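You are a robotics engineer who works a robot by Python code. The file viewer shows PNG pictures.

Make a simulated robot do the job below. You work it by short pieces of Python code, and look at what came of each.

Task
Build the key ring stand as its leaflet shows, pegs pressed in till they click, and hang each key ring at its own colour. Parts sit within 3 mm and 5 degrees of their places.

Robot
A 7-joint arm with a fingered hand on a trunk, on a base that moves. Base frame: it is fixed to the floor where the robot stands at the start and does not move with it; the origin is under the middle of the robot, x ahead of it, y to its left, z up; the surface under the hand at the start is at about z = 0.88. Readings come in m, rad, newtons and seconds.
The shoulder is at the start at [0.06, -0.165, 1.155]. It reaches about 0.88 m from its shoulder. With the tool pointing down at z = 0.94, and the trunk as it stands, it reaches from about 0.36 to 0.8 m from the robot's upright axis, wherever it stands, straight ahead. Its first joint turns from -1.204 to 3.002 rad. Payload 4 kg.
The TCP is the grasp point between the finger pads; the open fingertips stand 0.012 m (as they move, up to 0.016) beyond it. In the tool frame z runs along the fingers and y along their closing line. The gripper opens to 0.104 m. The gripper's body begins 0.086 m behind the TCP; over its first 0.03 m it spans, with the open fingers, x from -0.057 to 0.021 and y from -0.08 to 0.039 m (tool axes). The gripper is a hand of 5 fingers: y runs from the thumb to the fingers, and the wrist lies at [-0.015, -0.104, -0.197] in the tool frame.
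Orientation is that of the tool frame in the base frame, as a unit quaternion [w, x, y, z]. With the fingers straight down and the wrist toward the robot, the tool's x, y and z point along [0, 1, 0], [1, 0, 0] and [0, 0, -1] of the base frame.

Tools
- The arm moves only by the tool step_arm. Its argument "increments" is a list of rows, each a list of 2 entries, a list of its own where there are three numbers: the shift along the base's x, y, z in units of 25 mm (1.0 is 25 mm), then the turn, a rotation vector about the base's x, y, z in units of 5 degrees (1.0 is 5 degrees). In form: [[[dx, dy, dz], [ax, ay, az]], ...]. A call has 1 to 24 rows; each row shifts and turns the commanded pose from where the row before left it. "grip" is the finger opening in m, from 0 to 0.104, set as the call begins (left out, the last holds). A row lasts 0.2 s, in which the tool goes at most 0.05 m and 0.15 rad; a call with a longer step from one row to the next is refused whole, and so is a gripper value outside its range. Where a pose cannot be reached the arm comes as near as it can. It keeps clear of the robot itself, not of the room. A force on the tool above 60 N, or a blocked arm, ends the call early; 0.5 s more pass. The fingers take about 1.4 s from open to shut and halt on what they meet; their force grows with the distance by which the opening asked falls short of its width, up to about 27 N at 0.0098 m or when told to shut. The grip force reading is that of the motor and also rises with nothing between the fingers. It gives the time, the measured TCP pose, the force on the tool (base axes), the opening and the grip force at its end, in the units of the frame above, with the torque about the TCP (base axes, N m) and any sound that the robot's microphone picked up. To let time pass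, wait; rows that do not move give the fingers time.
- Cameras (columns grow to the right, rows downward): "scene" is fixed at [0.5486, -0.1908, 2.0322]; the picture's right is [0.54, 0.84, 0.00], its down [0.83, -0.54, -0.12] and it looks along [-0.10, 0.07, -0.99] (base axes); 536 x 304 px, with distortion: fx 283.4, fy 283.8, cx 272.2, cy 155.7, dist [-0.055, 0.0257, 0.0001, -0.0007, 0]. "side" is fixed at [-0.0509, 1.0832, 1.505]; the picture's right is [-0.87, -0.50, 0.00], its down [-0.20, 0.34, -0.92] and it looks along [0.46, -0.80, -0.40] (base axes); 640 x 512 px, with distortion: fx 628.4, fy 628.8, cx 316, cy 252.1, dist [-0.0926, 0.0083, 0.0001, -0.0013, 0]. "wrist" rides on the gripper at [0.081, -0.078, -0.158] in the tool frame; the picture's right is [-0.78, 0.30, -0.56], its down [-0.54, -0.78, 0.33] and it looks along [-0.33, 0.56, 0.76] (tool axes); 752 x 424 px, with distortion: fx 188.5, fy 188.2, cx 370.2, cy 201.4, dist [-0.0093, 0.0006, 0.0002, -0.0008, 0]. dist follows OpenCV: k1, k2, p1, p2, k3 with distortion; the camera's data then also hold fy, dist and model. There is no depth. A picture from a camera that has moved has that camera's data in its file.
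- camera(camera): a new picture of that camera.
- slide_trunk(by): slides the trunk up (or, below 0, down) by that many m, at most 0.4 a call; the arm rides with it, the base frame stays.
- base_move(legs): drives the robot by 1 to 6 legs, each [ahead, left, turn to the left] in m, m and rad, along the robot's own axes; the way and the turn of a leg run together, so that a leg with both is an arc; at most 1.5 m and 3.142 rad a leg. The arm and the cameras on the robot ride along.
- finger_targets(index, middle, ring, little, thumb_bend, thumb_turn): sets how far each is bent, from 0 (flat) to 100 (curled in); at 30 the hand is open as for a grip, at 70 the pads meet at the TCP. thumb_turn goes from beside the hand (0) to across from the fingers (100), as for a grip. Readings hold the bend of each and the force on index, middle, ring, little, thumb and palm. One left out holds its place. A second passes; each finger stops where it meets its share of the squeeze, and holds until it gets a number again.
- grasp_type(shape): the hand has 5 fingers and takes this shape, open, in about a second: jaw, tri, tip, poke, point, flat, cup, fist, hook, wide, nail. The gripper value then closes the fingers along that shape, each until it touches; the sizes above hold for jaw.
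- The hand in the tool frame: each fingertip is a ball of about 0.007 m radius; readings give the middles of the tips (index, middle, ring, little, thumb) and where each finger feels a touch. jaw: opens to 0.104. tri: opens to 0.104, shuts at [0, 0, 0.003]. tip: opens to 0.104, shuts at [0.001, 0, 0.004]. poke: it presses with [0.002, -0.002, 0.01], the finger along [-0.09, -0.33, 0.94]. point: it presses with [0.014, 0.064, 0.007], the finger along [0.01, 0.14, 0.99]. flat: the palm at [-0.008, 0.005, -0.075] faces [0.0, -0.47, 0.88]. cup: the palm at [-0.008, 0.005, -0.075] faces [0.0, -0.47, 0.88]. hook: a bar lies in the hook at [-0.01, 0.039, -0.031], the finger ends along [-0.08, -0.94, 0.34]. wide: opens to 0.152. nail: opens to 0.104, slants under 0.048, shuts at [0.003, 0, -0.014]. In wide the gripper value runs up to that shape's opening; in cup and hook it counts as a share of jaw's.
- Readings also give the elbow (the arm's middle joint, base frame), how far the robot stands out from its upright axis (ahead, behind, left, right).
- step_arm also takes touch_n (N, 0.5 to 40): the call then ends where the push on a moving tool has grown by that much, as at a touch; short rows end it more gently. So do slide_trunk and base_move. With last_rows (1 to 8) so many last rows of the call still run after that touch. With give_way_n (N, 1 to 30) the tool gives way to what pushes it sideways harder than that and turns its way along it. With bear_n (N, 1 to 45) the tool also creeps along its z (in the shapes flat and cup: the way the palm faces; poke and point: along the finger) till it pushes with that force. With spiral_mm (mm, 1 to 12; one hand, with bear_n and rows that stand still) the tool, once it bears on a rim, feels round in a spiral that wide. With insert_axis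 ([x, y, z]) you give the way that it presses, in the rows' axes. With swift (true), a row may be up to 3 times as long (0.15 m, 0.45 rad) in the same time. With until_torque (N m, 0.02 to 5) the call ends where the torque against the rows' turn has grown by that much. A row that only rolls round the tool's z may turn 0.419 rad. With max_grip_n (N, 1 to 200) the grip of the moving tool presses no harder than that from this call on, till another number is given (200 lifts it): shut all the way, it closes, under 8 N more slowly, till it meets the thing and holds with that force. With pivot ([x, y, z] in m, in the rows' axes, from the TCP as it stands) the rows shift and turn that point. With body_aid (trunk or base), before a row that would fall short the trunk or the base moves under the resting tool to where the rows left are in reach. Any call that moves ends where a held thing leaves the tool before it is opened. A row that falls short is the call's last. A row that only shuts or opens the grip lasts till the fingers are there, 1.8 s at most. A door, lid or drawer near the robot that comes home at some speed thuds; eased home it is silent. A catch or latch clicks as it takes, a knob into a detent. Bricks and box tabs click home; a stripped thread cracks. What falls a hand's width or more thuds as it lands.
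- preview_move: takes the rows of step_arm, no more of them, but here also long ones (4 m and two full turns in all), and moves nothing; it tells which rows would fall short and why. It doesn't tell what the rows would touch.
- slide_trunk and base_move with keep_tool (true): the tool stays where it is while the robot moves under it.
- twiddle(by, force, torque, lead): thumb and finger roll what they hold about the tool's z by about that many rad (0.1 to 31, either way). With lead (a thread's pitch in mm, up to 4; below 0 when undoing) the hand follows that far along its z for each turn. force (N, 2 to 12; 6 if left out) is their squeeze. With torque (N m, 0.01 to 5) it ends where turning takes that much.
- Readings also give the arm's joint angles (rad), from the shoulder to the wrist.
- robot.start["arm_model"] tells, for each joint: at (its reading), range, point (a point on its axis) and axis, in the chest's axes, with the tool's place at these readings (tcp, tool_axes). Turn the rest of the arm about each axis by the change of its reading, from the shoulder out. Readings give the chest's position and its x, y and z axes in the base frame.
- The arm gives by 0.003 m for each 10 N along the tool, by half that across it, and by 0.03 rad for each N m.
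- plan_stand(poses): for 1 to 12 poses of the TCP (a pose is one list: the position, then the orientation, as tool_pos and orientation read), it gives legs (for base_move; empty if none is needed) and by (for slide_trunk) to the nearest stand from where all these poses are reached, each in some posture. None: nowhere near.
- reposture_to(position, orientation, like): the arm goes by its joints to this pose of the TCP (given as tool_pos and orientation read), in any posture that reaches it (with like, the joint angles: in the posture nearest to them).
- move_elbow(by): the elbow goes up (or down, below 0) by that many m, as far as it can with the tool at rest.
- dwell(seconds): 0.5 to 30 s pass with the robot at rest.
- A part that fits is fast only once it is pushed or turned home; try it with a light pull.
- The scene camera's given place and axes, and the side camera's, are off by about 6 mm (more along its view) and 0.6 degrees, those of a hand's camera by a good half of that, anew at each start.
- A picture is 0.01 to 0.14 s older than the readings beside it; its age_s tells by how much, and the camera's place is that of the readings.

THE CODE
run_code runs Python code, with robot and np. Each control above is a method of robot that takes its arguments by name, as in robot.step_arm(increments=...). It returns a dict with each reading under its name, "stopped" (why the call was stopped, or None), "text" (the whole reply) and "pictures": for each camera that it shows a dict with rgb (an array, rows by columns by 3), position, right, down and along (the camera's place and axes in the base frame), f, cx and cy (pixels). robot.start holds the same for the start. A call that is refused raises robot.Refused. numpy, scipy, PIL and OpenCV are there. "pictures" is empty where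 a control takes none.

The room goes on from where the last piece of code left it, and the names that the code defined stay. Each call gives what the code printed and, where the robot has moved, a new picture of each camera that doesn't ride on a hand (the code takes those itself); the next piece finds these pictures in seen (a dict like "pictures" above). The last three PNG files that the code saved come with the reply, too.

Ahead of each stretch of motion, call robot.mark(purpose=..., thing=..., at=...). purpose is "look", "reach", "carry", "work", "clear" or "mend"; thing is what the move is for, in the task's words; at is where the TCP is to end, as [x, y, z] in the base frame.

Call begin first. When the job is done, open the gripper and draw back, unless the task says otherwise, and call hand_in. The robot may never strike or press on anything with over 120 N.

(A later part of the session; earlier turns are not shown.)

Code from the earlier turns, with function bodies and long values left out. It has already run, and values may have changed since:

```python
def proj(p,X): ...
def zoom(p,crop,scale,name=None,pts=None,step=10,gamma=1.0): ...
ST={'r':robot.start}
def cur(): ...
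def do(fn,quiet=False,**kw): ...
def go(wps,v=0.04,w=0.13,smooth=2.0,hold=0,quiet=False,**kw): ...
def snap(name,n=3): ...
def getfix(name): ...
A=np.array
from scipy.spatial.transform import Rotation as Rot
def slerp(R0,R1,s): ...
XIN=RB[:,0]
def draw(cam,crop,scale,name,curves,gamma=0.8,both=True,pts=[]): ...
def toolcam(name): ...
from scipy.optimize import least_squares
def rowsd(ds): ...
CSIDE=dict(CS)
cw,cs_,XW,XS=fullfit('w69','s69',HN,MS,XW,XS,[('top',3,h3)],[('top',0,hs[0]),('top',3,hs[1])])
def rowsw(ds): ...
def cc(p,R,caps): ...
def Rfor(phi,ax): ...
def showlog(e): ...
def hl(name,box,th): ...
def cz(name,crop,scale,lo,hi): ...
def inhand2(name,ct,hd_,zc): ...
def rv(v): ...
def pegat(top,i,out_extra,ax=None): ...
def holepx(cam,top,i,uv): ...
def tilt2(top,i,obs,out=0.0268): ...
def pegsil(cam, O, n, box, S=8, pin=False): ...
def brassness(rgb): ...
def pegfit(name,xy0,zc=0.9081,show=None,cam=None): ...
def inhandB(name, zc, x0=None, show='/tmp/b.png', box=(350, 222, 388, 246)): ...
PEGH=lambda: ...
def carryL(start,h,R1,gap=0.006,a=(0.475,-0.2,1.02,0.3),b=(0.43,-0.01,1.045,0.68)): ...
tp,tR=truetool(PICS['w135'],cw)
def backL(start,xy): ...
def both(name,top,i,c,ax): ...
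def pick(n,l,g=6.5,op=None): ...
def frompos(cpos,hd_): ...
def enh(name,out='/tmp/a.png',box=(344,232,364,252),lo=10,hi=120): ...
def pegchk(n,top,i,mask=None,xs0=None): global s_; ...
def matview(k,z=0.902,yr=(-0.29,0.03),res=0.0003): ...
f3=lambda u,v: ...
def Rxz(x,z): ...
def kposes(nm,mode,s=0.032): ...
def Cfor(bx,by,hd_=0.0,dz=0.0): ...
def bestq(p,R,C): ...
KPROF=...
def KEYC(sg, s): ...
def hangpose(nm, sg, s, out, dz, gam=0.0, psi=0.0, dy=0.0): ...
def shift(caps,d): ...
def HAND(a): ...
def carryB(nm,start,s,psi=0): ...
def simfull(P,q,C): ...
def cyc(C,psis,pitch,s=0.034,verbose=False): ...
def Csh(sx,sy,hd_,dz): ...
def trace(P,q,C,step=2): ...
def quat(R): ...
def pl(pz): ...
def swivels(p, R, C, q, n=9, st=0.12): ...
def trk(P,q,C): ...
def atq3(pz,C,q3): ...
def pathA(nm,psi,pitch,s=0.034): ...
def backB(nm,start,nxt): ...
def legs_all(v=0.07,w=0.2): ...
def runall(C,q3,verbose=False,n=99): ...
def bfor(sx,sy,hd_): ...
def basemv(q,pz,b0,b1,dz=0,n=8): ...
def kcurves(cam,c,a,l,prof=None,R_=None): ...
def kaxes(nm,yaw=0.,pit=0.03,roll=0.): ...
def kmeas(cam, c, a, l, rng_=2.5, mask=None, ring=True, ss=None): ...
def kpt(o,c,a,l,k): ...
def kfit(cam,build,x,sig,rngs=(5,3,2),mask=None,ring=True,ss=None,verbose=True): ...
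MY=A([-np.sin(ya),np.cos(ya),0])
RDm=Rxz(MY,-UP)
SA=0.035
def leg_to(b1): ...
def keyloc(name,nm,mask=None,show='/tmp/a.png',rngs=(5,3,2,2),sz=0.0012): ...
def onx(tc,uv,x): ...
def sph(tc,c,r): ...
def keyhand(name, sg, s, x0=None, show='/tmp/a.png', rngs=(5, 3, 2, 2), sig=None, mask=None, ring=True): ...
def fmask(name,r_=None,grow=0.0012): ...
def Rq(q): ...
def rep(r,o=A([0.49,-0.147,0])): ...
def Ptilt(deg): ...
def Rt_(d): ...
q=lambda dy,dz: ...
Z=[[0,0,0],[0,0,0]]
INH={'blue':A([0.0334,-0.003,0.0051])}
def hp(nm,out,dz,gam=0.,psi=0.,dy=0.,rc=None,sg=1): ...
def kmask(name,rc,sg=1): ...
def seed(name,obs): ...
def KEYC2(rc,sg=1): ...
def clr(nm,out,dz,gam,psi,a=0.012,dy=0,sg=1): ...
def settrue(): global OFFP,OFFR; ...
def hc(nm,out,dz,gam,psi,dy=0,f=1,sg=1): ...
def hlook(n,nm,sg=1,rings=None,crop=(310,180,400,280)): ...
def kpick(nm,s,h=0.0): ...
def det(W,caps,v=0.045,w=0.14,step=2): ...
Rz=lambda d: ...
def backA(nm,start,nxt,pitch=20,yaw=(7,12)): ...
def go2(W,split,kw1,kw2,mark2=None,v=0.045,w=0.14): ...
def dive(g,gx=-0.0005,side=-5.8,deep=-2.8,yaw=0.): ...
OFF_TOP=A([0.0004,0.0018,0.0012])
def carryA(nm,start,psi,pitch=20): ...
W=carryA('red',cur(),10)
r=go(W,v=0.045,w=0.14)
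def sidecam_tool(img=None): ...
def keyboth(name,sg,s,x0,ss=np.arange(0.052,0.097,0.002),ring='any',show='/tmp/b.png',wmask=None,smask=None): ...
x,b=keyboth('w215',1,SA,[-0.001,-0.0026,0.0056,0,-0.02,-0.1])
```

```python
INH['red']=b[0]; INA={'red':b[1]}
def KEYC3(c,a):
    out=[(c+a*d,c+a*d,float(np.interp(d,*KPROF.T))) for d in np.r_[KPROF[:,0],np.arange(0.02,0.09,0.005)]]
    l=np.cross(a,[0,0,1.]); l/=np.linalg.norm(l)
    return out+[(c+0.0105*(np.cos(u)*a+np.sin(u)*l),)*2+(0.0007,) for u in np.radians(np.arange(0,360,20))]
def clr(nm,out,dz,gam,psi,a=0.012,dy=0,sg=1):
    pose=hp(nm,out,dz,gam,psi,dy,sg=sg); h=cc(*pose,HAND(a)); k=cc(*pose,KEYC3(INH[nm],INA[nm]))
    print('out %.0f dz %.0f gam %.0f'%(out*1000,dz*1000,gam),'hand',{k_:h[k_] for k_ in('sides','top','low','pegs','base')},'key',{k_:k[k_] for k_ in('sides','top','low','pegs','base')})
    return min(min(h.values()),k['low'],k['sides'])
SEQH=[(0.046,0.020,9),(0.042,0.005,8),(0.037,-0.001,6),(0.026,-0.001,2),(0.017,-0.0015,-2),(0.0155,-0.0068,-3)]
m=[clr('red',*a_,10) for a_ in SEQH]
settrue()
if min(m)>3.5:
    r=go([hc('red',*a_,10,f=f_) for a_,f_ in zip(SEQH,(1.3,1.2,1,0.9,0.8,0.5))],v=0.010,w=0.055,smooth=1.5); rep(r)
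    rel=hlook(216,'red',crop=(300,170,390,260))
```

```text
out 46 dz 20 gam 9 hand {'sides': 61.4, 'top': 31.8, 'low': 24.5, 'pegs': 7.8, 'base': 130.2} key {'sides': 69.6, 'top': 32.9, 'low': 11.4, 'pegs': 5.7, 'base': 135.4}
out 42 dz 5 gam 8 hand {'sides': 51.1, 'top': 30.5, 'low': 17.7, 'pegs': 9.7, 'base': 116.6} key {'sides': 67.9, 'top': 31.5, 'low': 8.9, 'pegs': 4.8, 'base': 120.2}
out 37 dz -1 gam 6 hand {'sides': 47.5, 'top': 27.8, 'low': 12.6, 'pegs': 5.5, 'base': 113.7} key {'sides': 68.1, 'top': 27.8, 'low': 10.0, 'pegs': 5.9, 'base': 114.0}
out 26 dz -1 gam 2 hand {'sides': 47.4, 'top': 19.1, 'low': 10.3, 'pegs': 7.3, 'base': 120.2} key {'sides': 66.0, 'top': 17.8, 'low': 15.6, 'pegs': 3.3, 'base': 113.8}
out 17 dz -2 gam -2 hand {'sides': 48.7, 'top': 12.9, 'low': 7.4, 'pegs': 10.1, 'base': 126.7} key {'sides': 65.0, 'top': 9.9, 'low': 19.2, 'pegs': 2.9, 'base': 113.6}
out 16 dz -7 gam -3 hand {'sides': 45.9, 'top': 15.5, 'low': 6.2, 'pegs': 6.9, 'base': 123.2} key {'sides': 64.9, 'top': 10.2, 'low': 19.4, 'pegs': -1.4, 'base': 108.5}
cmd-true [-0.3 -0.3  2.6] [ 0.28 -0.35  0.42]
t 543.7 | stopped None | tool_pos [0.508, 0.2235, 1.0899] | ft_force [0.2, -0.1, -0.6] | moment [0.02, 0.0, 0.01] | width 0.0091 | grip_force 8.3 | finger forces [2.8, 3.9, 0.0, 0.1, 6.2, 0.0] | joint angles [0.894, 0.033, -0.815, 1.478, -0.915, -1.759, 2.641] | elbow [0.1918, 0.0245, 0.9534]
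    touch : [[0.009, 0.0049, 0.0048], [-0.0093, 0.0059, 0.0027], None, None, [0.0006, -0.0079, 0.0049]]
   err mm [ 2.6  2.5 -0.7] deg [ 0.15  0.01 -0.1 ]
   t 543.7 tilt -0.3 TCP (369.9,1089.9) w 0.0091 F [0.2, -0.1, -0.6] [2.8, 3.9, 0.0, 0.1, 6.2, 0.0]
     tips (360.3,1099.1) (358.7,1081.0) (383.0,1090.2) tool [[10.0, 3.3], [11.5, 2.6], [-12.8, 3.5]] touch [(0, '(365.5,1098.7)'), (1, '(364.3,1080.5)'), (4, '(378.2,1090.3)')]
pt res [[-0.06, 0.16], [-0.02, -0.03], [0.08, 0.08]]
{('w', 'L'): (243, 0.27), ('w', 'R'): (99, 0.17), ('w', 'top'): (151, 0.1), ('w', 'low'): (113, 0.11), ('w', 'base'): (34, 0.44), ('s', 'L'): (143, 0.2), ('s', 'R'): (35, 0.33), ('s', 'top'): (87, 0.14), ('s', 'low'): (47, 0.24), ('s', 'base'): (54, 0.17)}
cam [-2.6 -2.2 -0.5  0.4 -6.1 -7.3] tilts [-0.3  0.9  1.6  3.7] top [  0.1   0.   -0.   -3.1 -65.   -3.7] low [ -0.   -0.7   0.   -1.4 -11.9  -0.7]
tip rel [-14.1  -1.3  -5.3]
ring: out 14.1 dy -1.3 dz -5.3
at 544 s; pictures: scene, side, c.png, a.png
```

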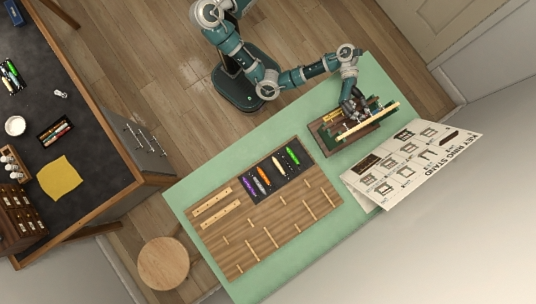

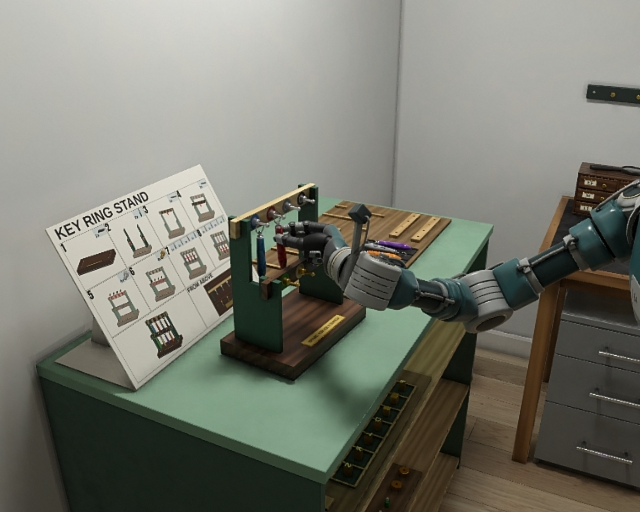

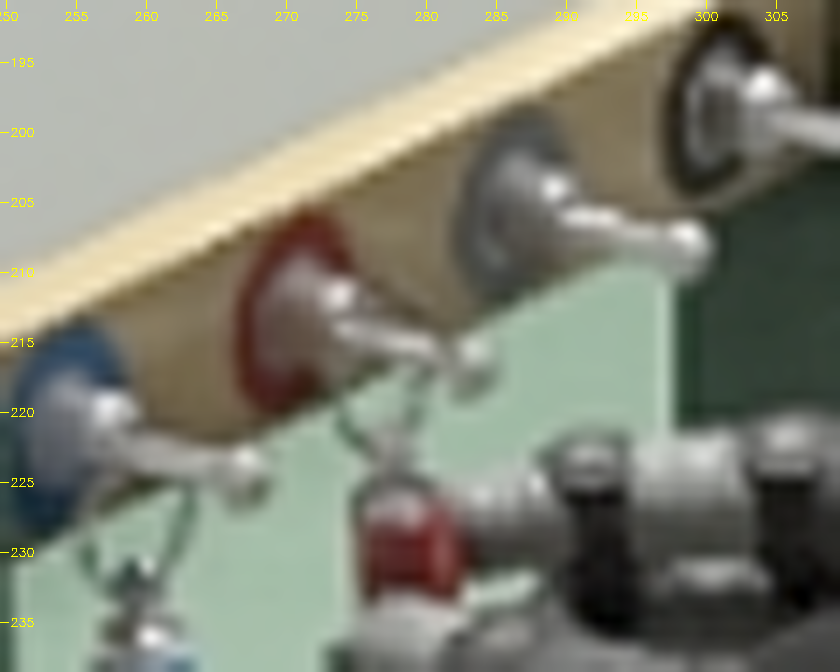

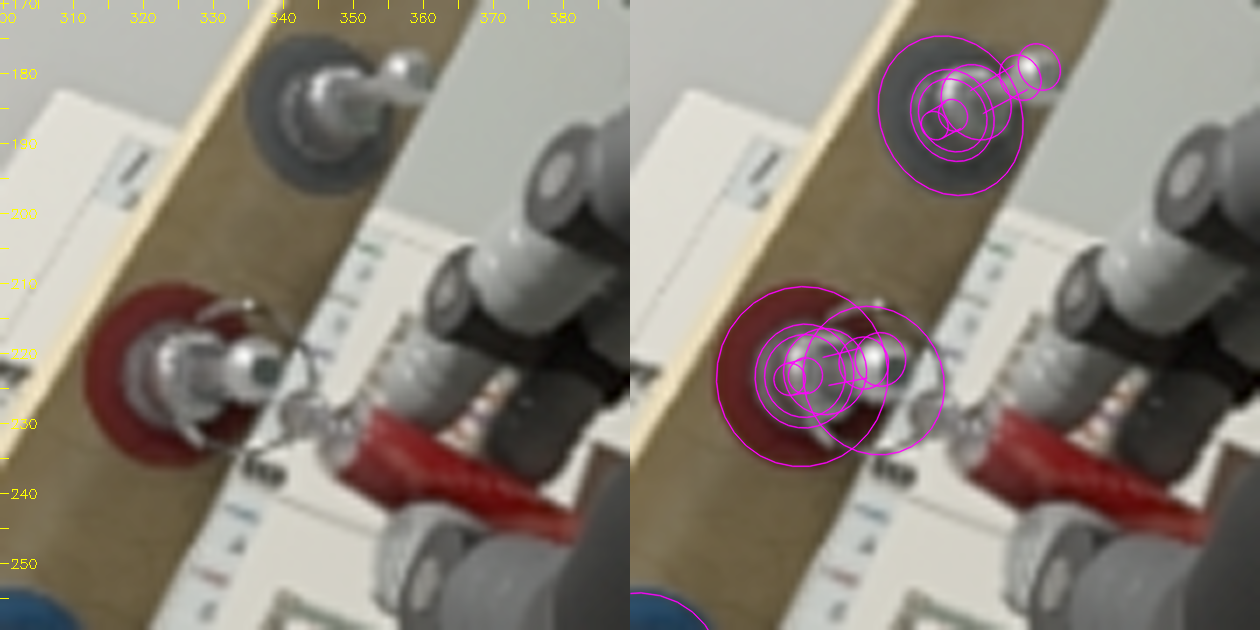

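```python
r=do('step_arm',increments=rowsd([[-0.3,1.0,-1.5]]),quiet=True)
robot.mark(purpose='clear',thing='red key ring',at=[float(x) for x in cur()[0]-XIN*0.035])
r=do('step_arm',increments=[Z,Z],grip=0.0175); rep(r)
p=snap('w217',5); zoom(p,(300,170,390,260),8,'/tmp/a.png',gamma=0.7)
W=backA('red',cur(),'grey'); det(W,HAND(0.0175))
```

```text
t 545.8 | stopped None | tool_pos [0.5082, 0.2251, 1.0885] | ft_force [-0.5, 0.9, 0.0] | moment [0.01, 0.03, -0.03] | width 0.0172 | grip_force 0.0 | finger forces [0.0, 0.0, 0.1, 0.5, 0.2, 0.0] | joint angles [0.892, 0.028, -0.817, 1.473, -0.918, -1.761, 2.644] | elbow [0.1923, 0.0278, 0.9498]
    mean force : [-0.22, 0.12, -0.08]
    touch : [None, None, None, [-0.045, 0.0171, -0.0382], None]
   t 545.8 tilt -0.3 TCP (371.4,1088.5) w 0.0172 F [-0.5, 0.9, 0.0] [0.0, 0.0, 0.1, 0.5, 0.2, 0.0]
     tips (356.1,1097.4) (356.4,1078.6) (388.4,1088.1) tool [[15.8, 3.6], [15.6, 4.0], [-16.7, 2.8]] touch [(3, '(350.3,1045.2)')]
29 err 0.0001 margin 0.20 [0.055 0.065 0.177]
0 [0.5   0.223 1.093] [ 0.88  0.05 -0.81  1.52 -0.9  -1.75  2.62] pegs 8.5
2 [0.472 0.212 1.107] [ 0.83  0.15 -0.82  1.77 -0.82 -1.73  2.47] pegs 16.7
4 [0.454 0.174 1.124] [ 0.81  0.34 -0.76  2.04 -0.59 -1.7   2.19] pegs 23.7
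6 [0.448 0.129 1.124] [ 0.8   0.53 -0.66  2.19 -0.3  -1.67  1.95] pegs 24.1
8 [0.447 0.083 1.115] [ 0.8   0.73 -0.57  2.25 -0.   -1.62  1.74] sides 40.2
10 [0.446 0.036 1.106] [ 0.8   0.92 -0.49  2.25  0.29 -1.55  1.52] low 57.5
12 [ 0.446 -0.01   1.097] [ 0.81  1.09 -0.45  2.21  0.54 -1.48  1.27] low 92.5
14 [ 0.445 -0.056  1.088] [ 0.83  1.22 -0.45  2.14  0.73 -1.43  0.99] low 129.2
16 [ 0.45  -0.089  1.07 ] [ 0.74  1.37 -0.42  2.05  0.97 -1.19  0.69] low 154.0
18 [ 0.458 -0.115  1.049] [ 0.67  1.47 -0.42  1.89  1.33 -0.96  0.23] table 149.6
20 [ 0.466 -0.141  1.028] [ 0.67  1.42 -0.42  1.68  1.64 -1.02 -0.31] table 129.5
22 [ 0.473 -0.167  1.006] [ 0.76  1.29 -0.42  1.44  1.76 -1.27 -0.74] table 109.5
24 [ 0.481 -0.192  0.985] [ 0.93  1.15 -0.48  1.15  1.74 -1.56 -1.1 ] table 89.4
26 [ 0.488 -0.214  0.958] [ 1.11  1.03 -0.58  0.84  1.64 -1.77 -1.45] table 62.6
28 [ 0.49  -0.218  0.935] [ 1.14  0.98 -0.62  0.72  1.6  -1.81 -1.58] table 39.9
at 547 s; pictures: scene, side, a.png
```

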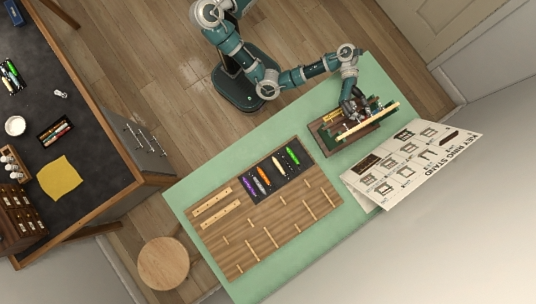

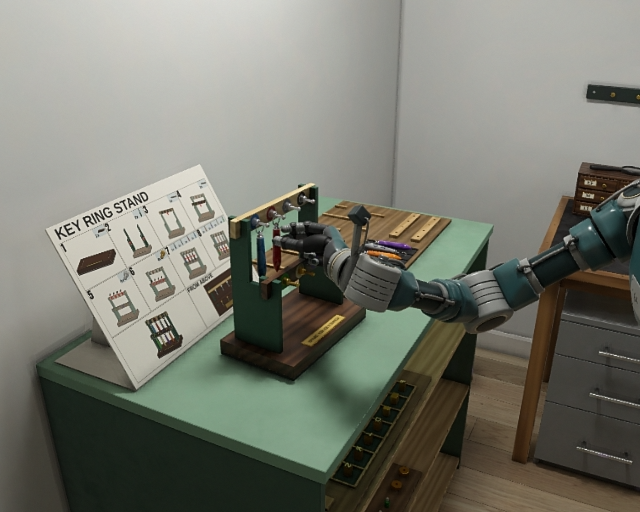

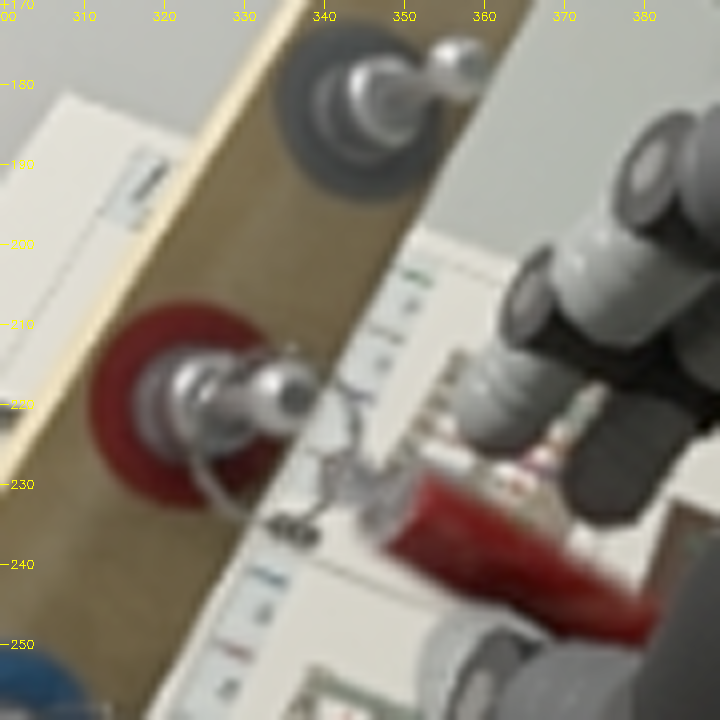

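```python
r=go2(W,7,{},dict(grip=0.0145),dict(purpose='reach',thing='grey key ring',at=[float(x) for x in kpick('grey',SA)[0]])); rep(r)
p=snap('w218',6); c,a,l,g=keyloc('w218','grey',mask=fmask('w218'),rngs=(6,4,3,2,2))
s_=dict(CSIDE); s_['rgb']=getfix('s')['rgb']; zoom(s_,(215,170,345,310),6,'/tmp/b.png',gamma=0.7)
```

```text
t 549.0 | stopped None | tool_pos [0.4499, 0.1323, 1.1197] | ft_force [0.0, 0.3, -0.1] | moment [-0.03, 0.01, 0.03] | width 0.0173 | grip_force 0.2 | finger forces [0.0, 0.1, 0.0, 0.1, 0.1, 0.0] | joint angles [0.805, 0.524, -0.677, 2.189, -0.309, -1.674, 1.953] | elbow [0.1991, -0.1419, 0.9542]
t 553.9 | stopped None | tool_pos [0.493, -0.2142, 0.9321] | ft_force [0.5, 0.1, -0.1] | moment [-0.01, 0.02, 0.03] | width 0.0139 | grip_force 0.1 | finger forces [0.0, 0.1, 0.0, 0.0, 0.0, 0.0] | joint angles [1.121, 0.981, -0.602, 0.766, 1.602, -1.798, -1.546] | elbow [0.1961, -0.2676, 1.0838]
   t 553.9 tilt -1.3 TCP (-67.3,932.1) w 0.0139 F [0.5, 0.1, -0.1] [0.0, 0.1, 0.0, 0.0, 0.0, 0.0]
     tips (-53.0,927.3) (-52.9,927.7) (-82.7,929.4) tool [[14.3, 4.5], [14.5, 4.1], [-15.4, 3.0]] touch []
n body 16 ring 18, med res 0.20 px
w218 grey ring [ 0.4578 -0.2253  0.8986] x [  2.5  -4.1  -0.4   5.8  35.4 -36.5] grip point in tool [-0.1 -6.4 34.3] axis [-0.999  0.009 -0.039]
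at 554 s; pictures: scene, side, a.png, b.png
```

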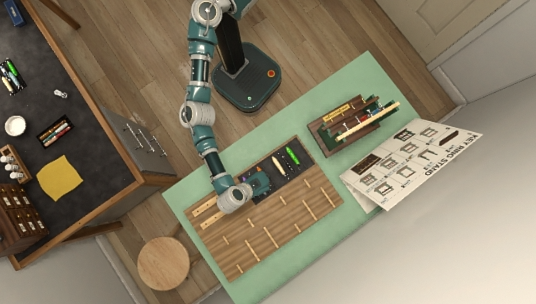

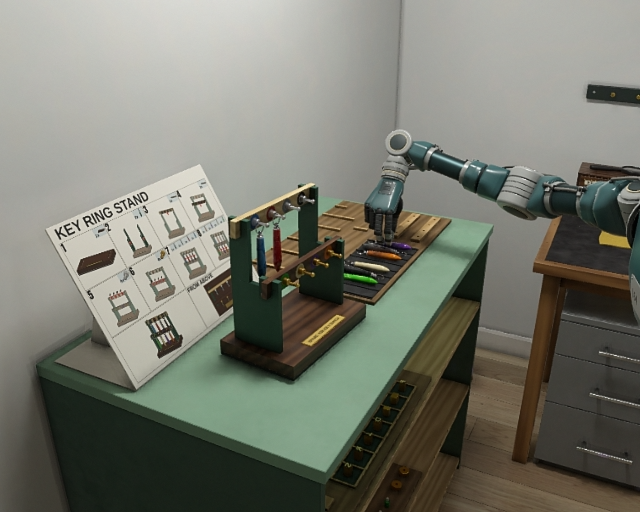

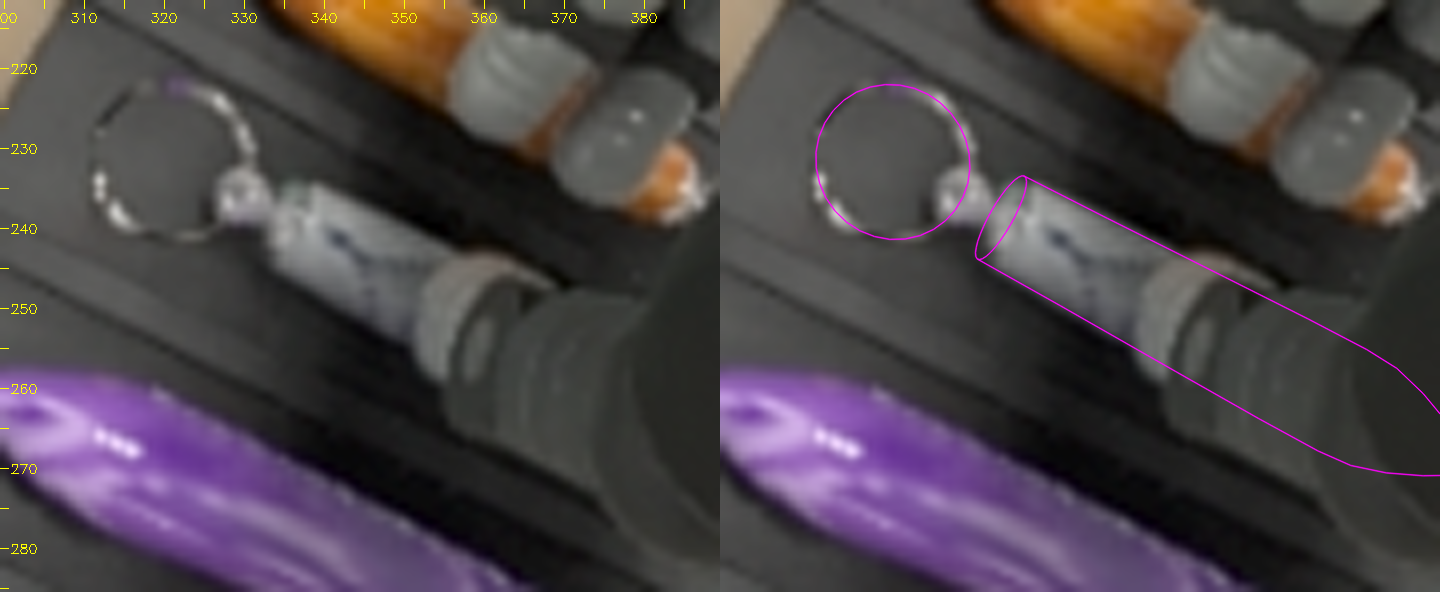

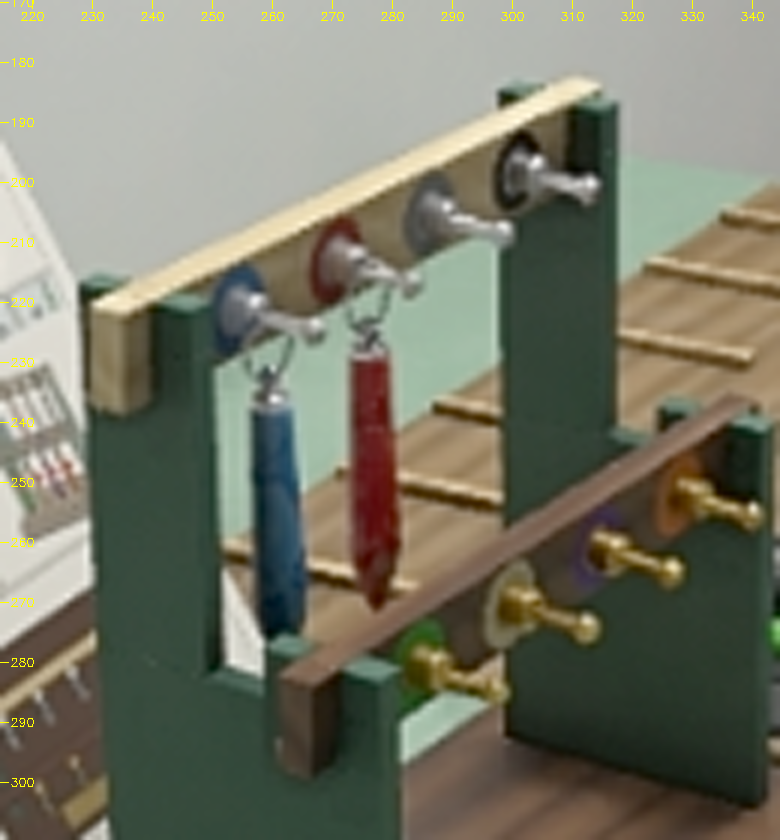

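```python
rows=dive(g); r=do('step_arm',increments=rows); rep(r)
p=snap('w219',4); zoom(p,(310,190,400,280),8,'/tmp/a.png',gamma=0.7)
```

```text
t 555.5 | stopped None | tool_pos [0.4941, -0.2253, 0.9037] | ft_force [-0.9, -0.4, 3.1] | moment [-0.05, 0.03, -0.02] | width 0.014 | grip_force 0.0 | finger forces [0.0, 0.1, 0.1, 0.0, 2.8, 0.0] | joint angles [1.091, 0.967, -0.6, 0.7, 1.59, -1.768, -1.621] | elbow [0.1935, -0.2623, 1.0759]
    touch : [None, None, None, None, [0.0004, -0.0144, 0.0094]]
   t 555.5 tilt -1.3 TCP (-78.4,903.7) w 0.014 F [-0.9, -0.4, 3.1] [0.0, 0.1, 0.1, 0.0, 2.8, 0.0]
     tips (-64.2,898.9) (-64.0,899.3) (-93.8,901.0) tool [[14.3, 4.5], [14.5, 4.1], [-15.4, 3.0]] touch [(4, '(-93.0,894.6)')]
at 556 s; pictures: scene, side, a.png
```

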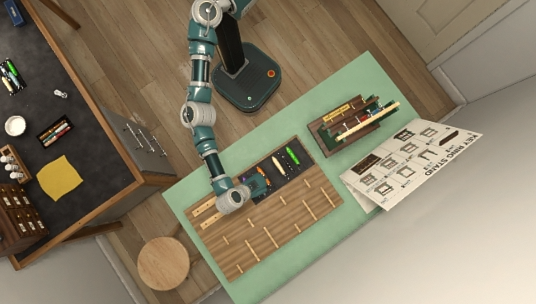

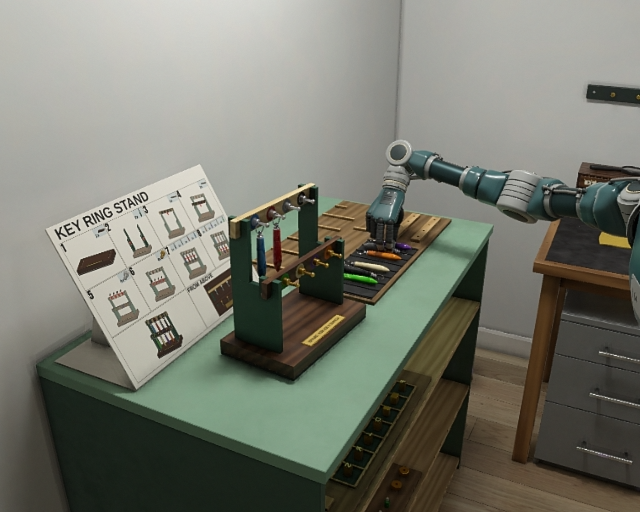

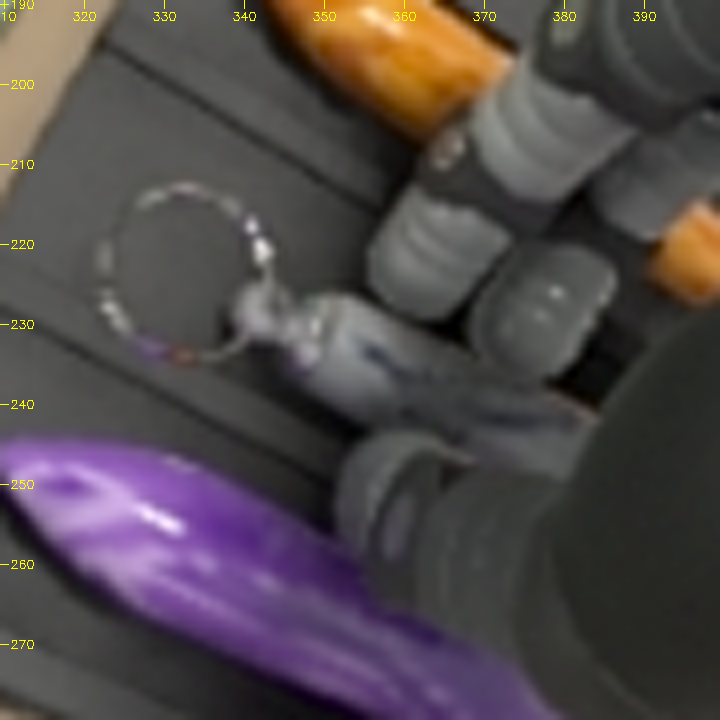

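```python
r=do('step_arm',increments=[Z],grip=0.0,max_grip_n=7.5); rep(r)
robot.mark(purpose='carry',thing='grey key ring',at=[float(x) for x in hp('grey',0.017,-0.007,-5,10,rc=INH['red'])[0]])
r=do('step_arm',increments=rowsw([[0,0,2],[0,0.3,3.5],[0,0.7,4.5]])); rep(r)
p=snap('w220',6)
x,b=keyhand('w220',1,SA,x0=[0,-0.0024,0.0056,0,0.0,-0.1],mask=fmask('w220'),sig=[0.003,0.002,0.0015,0.03,0.04,0.3],rngs=(4,3,2,2))
INH['grey']=b[0]; INA['grey']=b[1]
W=carryA('grey',cur(),10); det(W,HAND(0.012)+KEYC3(INH['grey'],INA['grey']))
```

```text
t 556.3 | stopped None | tool_pos [0.4947, -0.226, 0.9027] | ft_force [-1.3, -1.7, 3.2] | moment [-0.03, 0.0, 0.0] | width 0.0084 | grip_force 7.7 | finger forces [2.1, 2.3, 0.0, 0.0, 7.1, 0.0] | joint angles [1.093, 0.967, -0.6, 0.696, 1.588, -1.768, -1.621] | elbow [0.1935, -0.2623, 1.0759]
    mean force : [-0.29, -0.82, 3.74]
    touch : [[0.0082, 0.0046, 0.0038], [-0.0086, 0.0053, 0.0045], None, None, [-0.0003, -0.0098, 0.0077]]
   t 556.3 tilt -1.4 TCP (-79.1,902.7) w 0.0084 F [-1.3, -1.7, 3.2] [2.1, 2.3, 0.0, 0.0, 7.1, 0.0]
     tips (-68.1,898.6) (-66.7,898.8) (-92.7,899.7) tool [[11.0, 3.9], [12.5, 3.6], [-13.5, 3.3]] touch [(0, '(-74.5,898.8)'), (1, '(-74.0,898.1)'), (4, '(-89.1,895.2)')]
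t 558.1 | stopped None | tool_pos [0.4919, -0.2239, 0.9111] | ft_force [0.3, -0.6, -0.6] | moment [0.0, -0.01, 0.01] | width 0.007 | grip_force 7.4 | finger forces [3.4, 3.4, 0.0, 0.1, 6.2, 0.0] | joint angles [1.094, 0.976, -0.593, 0.723, 1.592, -1.778, -1.599] | elbow [0.1928, -0.2658, 1.0786]
    touch : [[0.0078, 0.005, 0.0056], [-0.0093, 0.0062, 0.0052], None, None, [0.0004, -0.0081, 0.0056]]
   t 558.1 tilt -1.4 TCP (-76.9,911.1) w 0.007 F [0.3, -0.6, -0.6] [3.4, 3.4, 0.0, 0.1, 6.2, 0.0]
     tips (-66.0,907.0) (-65.9,906.9) (-89.7,908.1) tool [[11.0, 3.9], [11.2, 3.9], [-12.7, 3.3]] touch [(0, '(-72.0,905.4)'), (1, '(-70.9,905.7)'), (4, '(-85.2,905.7)')]
n body 5 ring 26, med res 0.19 px
w220 grip pt mm [ 0.3 -3.2  5.9] yaw,pitch,roll deg [-0.7 -1.3 -1.6] ring [35.3 -3.5  6.7]
31 err 0.0001 margin 0.19 [0.054 0.092 0.167]
0 [ 0.49  -0.227  0.924] [ 1.11  0.98 -0.59  0.73  1.59 -1.79 -1.59] table 27.9
2 [ 0.485 -0.218  0.963] [ 1.05  1.06 -0.52  0.92  1.66 -1.74 -1.36] table 66.7
4 [ 0.477 -0.196  0.986] [ 0.84  1.2  -0.42  1.24  1.75 -1.48 -1.01] table 89.2
6 [ 0.468 -0.173  1.009] [ 0.66  1.36 -0.36  1.52  1.76 -1.18 -0.65] table 111.3
8 [ 0.46  -0.15   1.031] [ 0.56  1.5  -0.36  1.75  1.62 -0.93 -0.19] table 133.8
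10 [ 0.452 -0.127  1.054] [ 0.57  1.54 -0.36  1.95  1.27 -0.93  0.37] table 155.7
12 [ 0.443 -0.103  1.077] [ 0.68  1.4  -0.34  2.09  0.93 -1.23  0.78] low 144.1
14 [ 0.44  -0.07   1.092] [ 0.72  1.27 -0.35  2.19  0.72 -1.38  1.08] low 115.2
16 [ 0.44  -0.029  1.102] [ 0.69  1.14 -0.35  2.27  0.49 -1.43  1.36] low 90.9
18 [0.44  0.012 1.112] [ 0.69  0.96 -0.41  2.32  0.2  -1.51  1.59] sides 71.5
20 [0.44  0.052 1.123] [ 0.7   0.76 -0.51  2.32 -0.12 -1.59  1.78] sides 56.8
22 [0.44  0.093 1.133] [ 0.71  0.56 -0.62  2.25 -0.45 -1.64  1.96] sides 35.9
24 [0.443 0.129 1.14 ] [ 0.73  0.38 -0.71  2.12 -0.73 -1.67  2.16] sides 28.2
26 [0.454 0.15  1.137] [ 0.75  0.27 -0.75  1.97 -0.89 -1.68  2.33] low 22.3
28 [0.467 0.169 1.132] [ 0.78  0.16 -0.77  1.8  -1.02 -1.71  2.51] pegs 15.8
30 [0.473 0.178 1.13 ] [ 0.8   0.11 -0.77  1.7  -1.07 -1.72  2.61] pegs 9.6
at 558 s; pictures: scene, side, a.png
```

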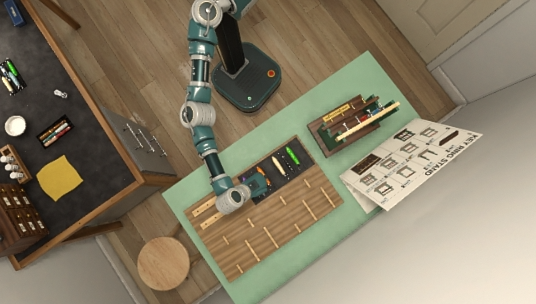

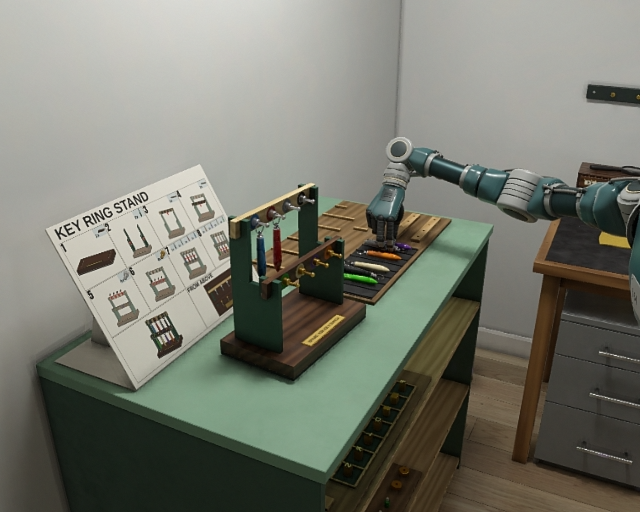

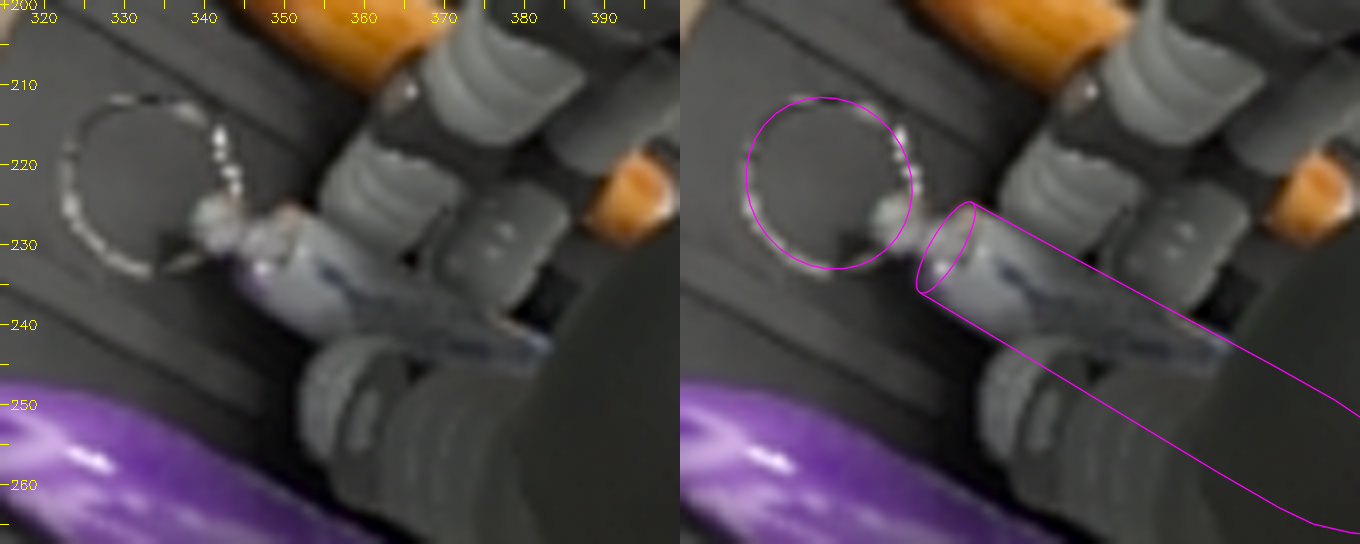

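```python
F0=A(ST['r']['fingertips']); r=do('dwell',seconds=0.5,quiet=True); rep(r)
F1=A(r['fingertips']); d=lambda F:0.5*(F[0,1]+F[1,1])-F[4,1]
if d(F1)>d(F0)-0.0007:
    r=go(W,v=0.045,w=0.14); rep(r)
    XW=A([-0.0015,-0.002,0.0003,0.0,0.0,-0.005])
    rel=hlook(221,'grey',crop=(310,140,410,290))
    x,b=keyboth('w221',1,SA,[0,-0.003,0.0058,0,-0.02,-0.05])
```

```text
t 558.6 tilt -1.3 TCP (-76.9,911.3) w 0.007 F [0.4, -0.2, 0.2] [3.4, 3.4, 0.0, 0.0, 6.2, 0.0]
     tips (-66.0,907.2) (-65.8,907.1) (-89.7,908.3) tool [[11.0, 3.9], [11.2, 3.9], [-12.7, 3.3]] touch [(0, '(-71.5,906.0)'), (1, '(-70.9,905.3)'), (4, '(-84.7,906.5)')]
t 562.9 | stopped None | tool_pos [0.4438, -0.0477, 1.092] | ft_force [0.0, -0.5, -0.1] | moment [0.02, 0.0, -0.02] | width 0.0069 | grip_force 7.8 | finger forces [3.3, 3.2, 0.0, 0.0, 6.0, 0.0] | joint angles [0.716, 1.223, -0.377, 2.234, 0.6, -1.384, 1.248] | elbow [0.1231, -0.3336, 1.073]
    touch : [[0.0078, 0.0056, 0.0046], [-0.009, 0.0063, 0.0053], None, None, [0.0005, -0.0074, 0.0067]]
t 566.9 | stopped None | tool_pos [0.476, 0.1794, 1.1262] | ft_force [-0.9, 0.0, 0.0] | moment [0.0, 0.04, -0.06] | width 0.0069 | grip_force 7.2 | finger forces [3.2, 3.2, 0.0, 0.1, 6.0, 0.0] | joint angles [0.801, 0.112, -0.775, 1.703, -1.061, -1.726, 2.609] | elbow [0.1797, -0.0087, 0.9271]
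    touch : [[0.0083, 0.0058, 0.0049], [-0.0088, 0.0063, 0.0058], None, None, [-0.0002, -0.0068, 0.0053]]
   err mm [ 2.2  1.3 -1.2] deg [0.18 0.23 0.13]
   t 566.9 tilt -0.3 TCP (326.7,1126.2) w 0.0069 F [-0.9, 0.0, 0.0] [3.2, 3.2, 0.0, 0.1, 6.0, 0.0]
     tips (316.0,1135.0) (316.1,1118.9) (338.7,1126.6) tool [[11.0, 3.9], [11.2, 3.9], [-11.8, 3.1]] touch [(0, '(321.3,1135.0)'), (1, '(321.2,1118.1)'), (4, '(334.0,1126.7)')]
pt res [[0.16, 0.1], [-0.14, -0.02]]
{('w', 'L'): (128, 0.21), ('w', 'R'): (5, 0.43), ('w', 'top'): (154, 0.11), ('w', 'low'): (111, 0.11), ('w', 'base'): (12, 0.1), ('s', 'L'): (144, 0.16), ('s', 'R'): (62, 0.21), ('s', 'top'): (81, 0.15), ('s', 'low'): (83, 0.28), ('s', 'base'): (65, 0.18)}
cam [-1.8 -0.8 -0.4 -3.3 -1.5 -2.5] tilts [-1.6  3.4 -1.5  9. ] top [  0.5   0.8  -0.1  -3.4 -58.1  -2.6] low [  1.4  -0.8  -0.7   4.6 -46.1  10.4]
tip rel [-51.6   1.   34.2]
ring: out 51.6 dy 1.0 dz 34.2
34 46 grip pt [-0.6 -3.   6.5] ypr [-0.3 -3.5 -1.8] shift [-0.38  1.16] ring [34.3 -3.2  8.7] tip [-66.5  -2.7   2.5]
at 567 s; pictures: scene, side, c.png, a.png, b.png
```

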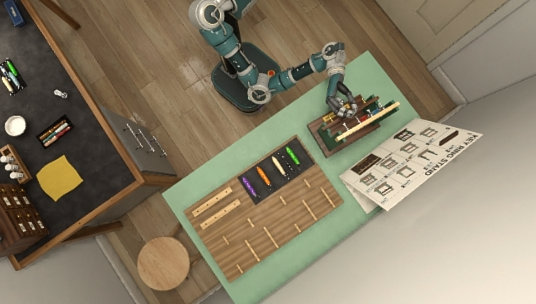

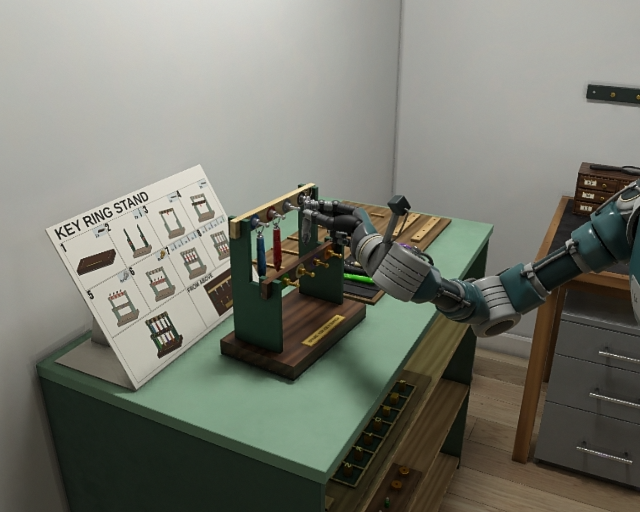

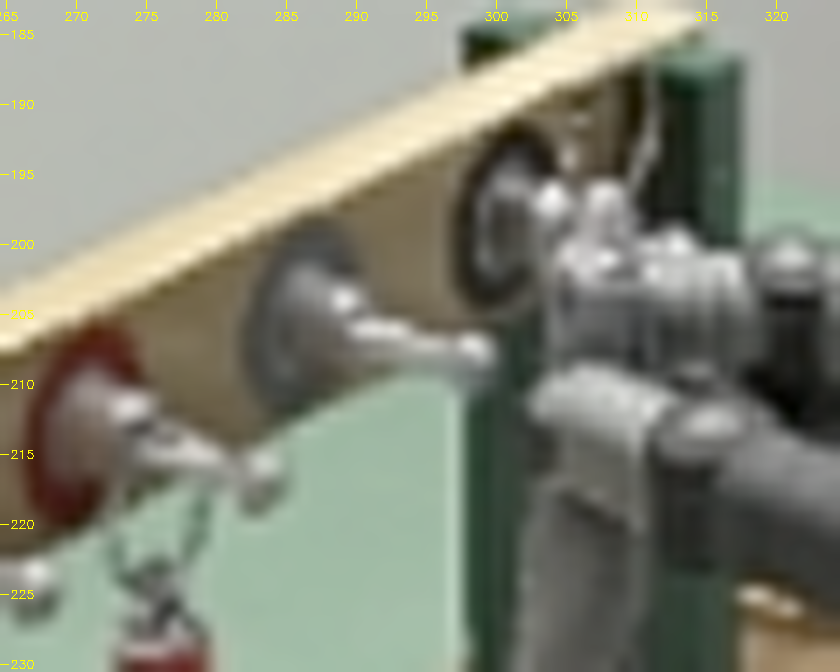

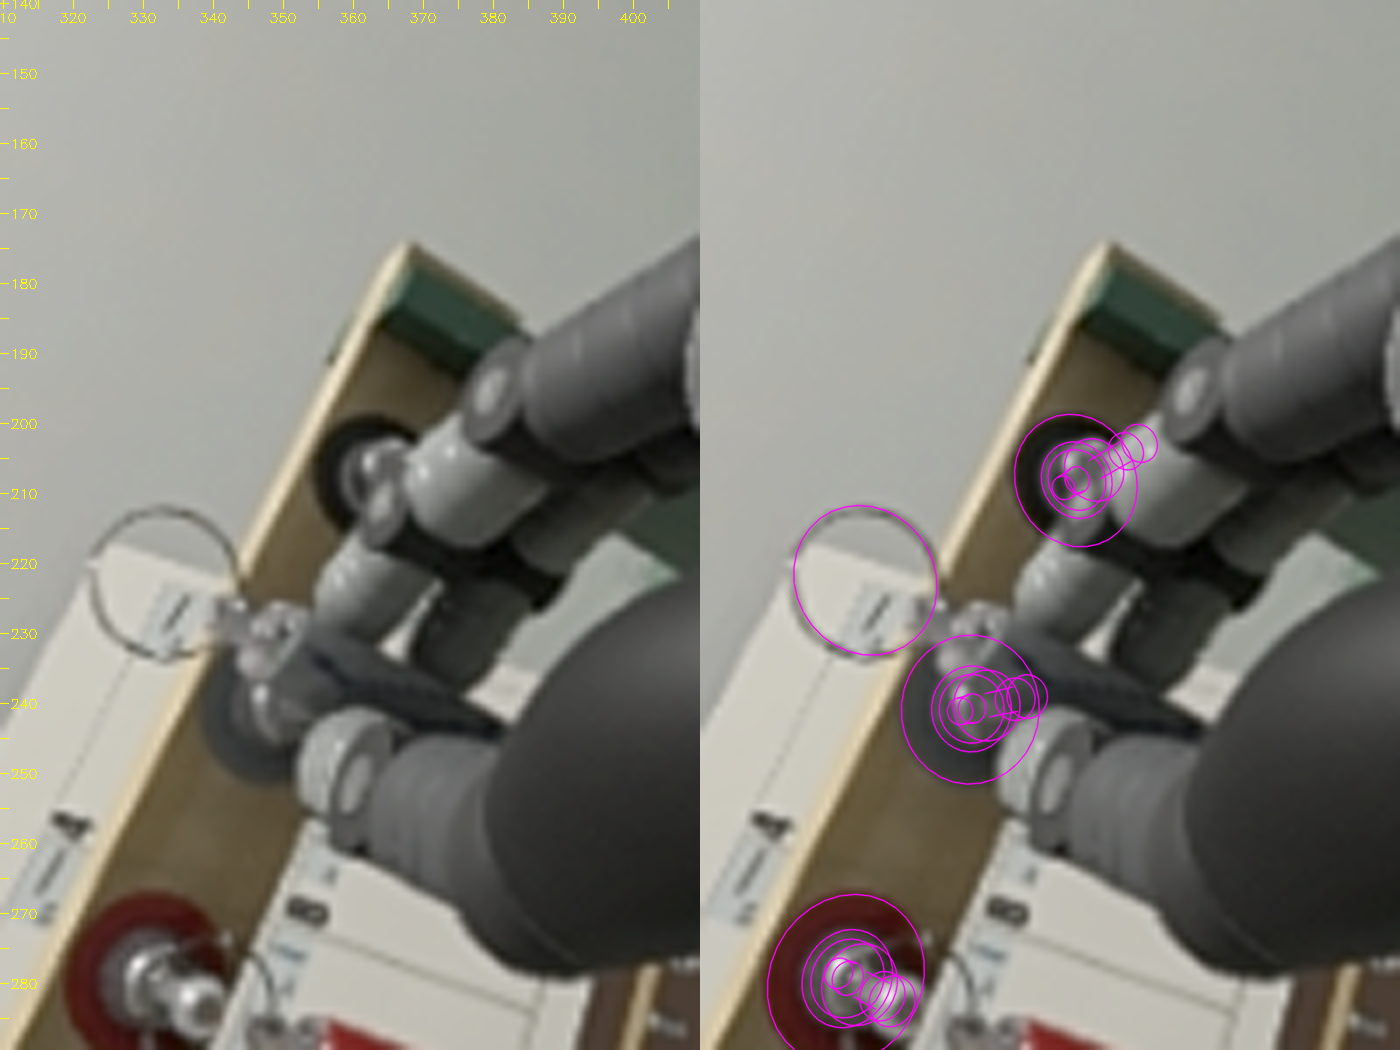

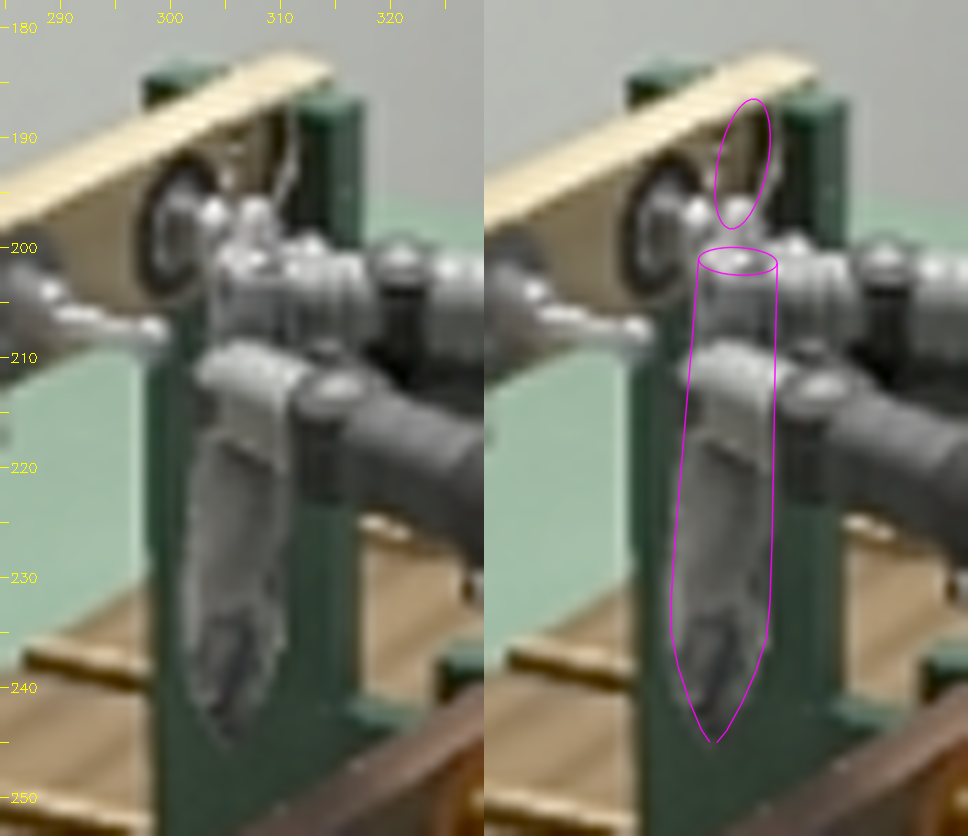

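```python
INH['grey']=b[0]-A([-0.0002,0,0.0004]); INA['grey']=b[1]
SEQH=[(0.047,0.020,9),(0.043,0.005,8),(0.038,-0.001,5),(0.027,-0.001,1),(0.0195,-0.0015,-3),(0.018,-0.0068,-4)]
m=[clr('grey',*a_,10) for a_ in SEQH]
settrue()
if min(m)>3.5:
    r=go([hc('grey',*a_,10,f=f_) for a_,f_ in zip(SEQH,(1.3,1.2,1,0.9,0.8,0.5))],v=0.010,w=0.055,smooth=1.5); rep(r)
    rel=hlook(222,'grey',crop=(300,170,390,260))
```

```text
out 47 dz 20 gam 9 hand {'sides': 45.6, 'top': 34.5, 'low': 26.8, 'pegs': 8.5, 'base': 130.0} key {'sides': 71.9, 'top': 36.0, 'low': 8.4, 'pegs': 7.1, 'base': 136.2}
out 43 dz 5 gam 8 hand {'sides': 40.7, 'top': 33.2, 'low': 19.4, 'pegs': 9.8, 'base': 116.4} key {'sides': 69.5, 'top': 34.4, 'low': 5.3, 'pegs': 5.9, 'base': 121.1}
out 38 dz -1 gam 5 hand {'sides': 37.8, 'top': 31.0, 'low': 15.9, 'pegs': 6.6, 'base': 115.1} key {'sides': 68.4, 'top': 30.9, 'low': 4.9, 'pegs': 6.6, 'base': 114.8}
out 27 dz -1 gam 1 hand {'sides': 37.6, 'top': 22.3, 'low': 13.7, 'pegs': 10.4, 'base': 121.6} key {'sides': 66.3, 'top': 20.9, 'low': 10.5, 'pegs': 3.3, 'base': 114.9}
out 20 dz -2 gam -3 hand {'sides': 37.9, 'top': 17.2, 'low': 13.1, 'pegs': 13.3, 'base': 128.1} key {'sides': 65.6, 'top': 14.4, 'low': 12.6, 'pegs': 2.8, 'base': 114.9}
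out 18 dz -7 gam -4 hand {'sides': 35.9, 'top': 19.2, 'low': 10.7, 'pegs': 10.0, 'base': 124.6} key {'sides': 65.5, 'top': 14.1, 'low': 12.7, 'pegs': -1.4, 'base': 109.8}
cmd-true [-0.3  0.1  1.1] [ 0.01 -0.14  0.01]
t 569.1 | stopped None | tool_pos [0.5011, 0.1771, 1.0887] | ft_force [0.8, 0.3, -0.3] | moment [-0.01, 0.0, 0.01] | width 0.0073 | grip_force 7.7 | finger forces [3.4, 3.8, 0.1, 0.0, 6.5, 0.0] | joint angles [0.801, 0.098, -0.723, 1.642, -0.937, -1.737, 2.527] | elbow [0.1818, -0.0033, 0.9297]
    touch : [[0.0076, 0.0057, 0.0059], [-0.0091, 0.0062, 0.0042], None, None, [0.0003, -0.0075, 0.0051]]
   err mm [ 0.5  3.8 -1.6] deg [ 0.13  0.34 -0.01]
   t 569.1 tilt -0.2 TCP (323.7,1088.7) w 0.0073 F [0.8, 0.3, -0.3] [3.4, 3.8, 0.1, 0.0, 6.5, 0.0]
     tips (313.2,1096.8) (312.7,1079.8) (335.7,1088.5) tool [[11.0, 3.9], [11.4, 3.5], [-11.8, 3.1]] touch [(0, '(318.7,1095.8)'), (1, '(317.9,1079.3)'), (4, '(331.7,1088.7)')]
pt res [[-0.0, 0.05], [-0.07, 0.13], [0.06, 0.09]]
{('w', 'L'): (147, 0.16), ('w', 'R'): (34, 0.19), ('w', 'top'): (129, 0.13), ('w', 'low'): (118, 0.08), ('s', 'L'): (145, 0.2), ('s', 'R'): (48, 0.21), ('s', 'top'): (85, 0.12), ('s', 'low'): (60, 0.2), ('s', 'base'): (68, 0.18)}
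cam [-1.2 -3.4 -0.8 -1.9 -8.6 -3.2] tilts [0.2 1.4 0.2 4.1] top [  0.4   0.1  -0.1  -1.4 -68.8  -1.3] low [  0.5  -1.3  -0.3  -2.1 -49.3  -0.6]
tip rel [-18.5   0.4  -6.5]
ring: out 18.5 dy 0.4 dz -6.5
at 569 s; pictures: scene, side, c.png, a.png
```

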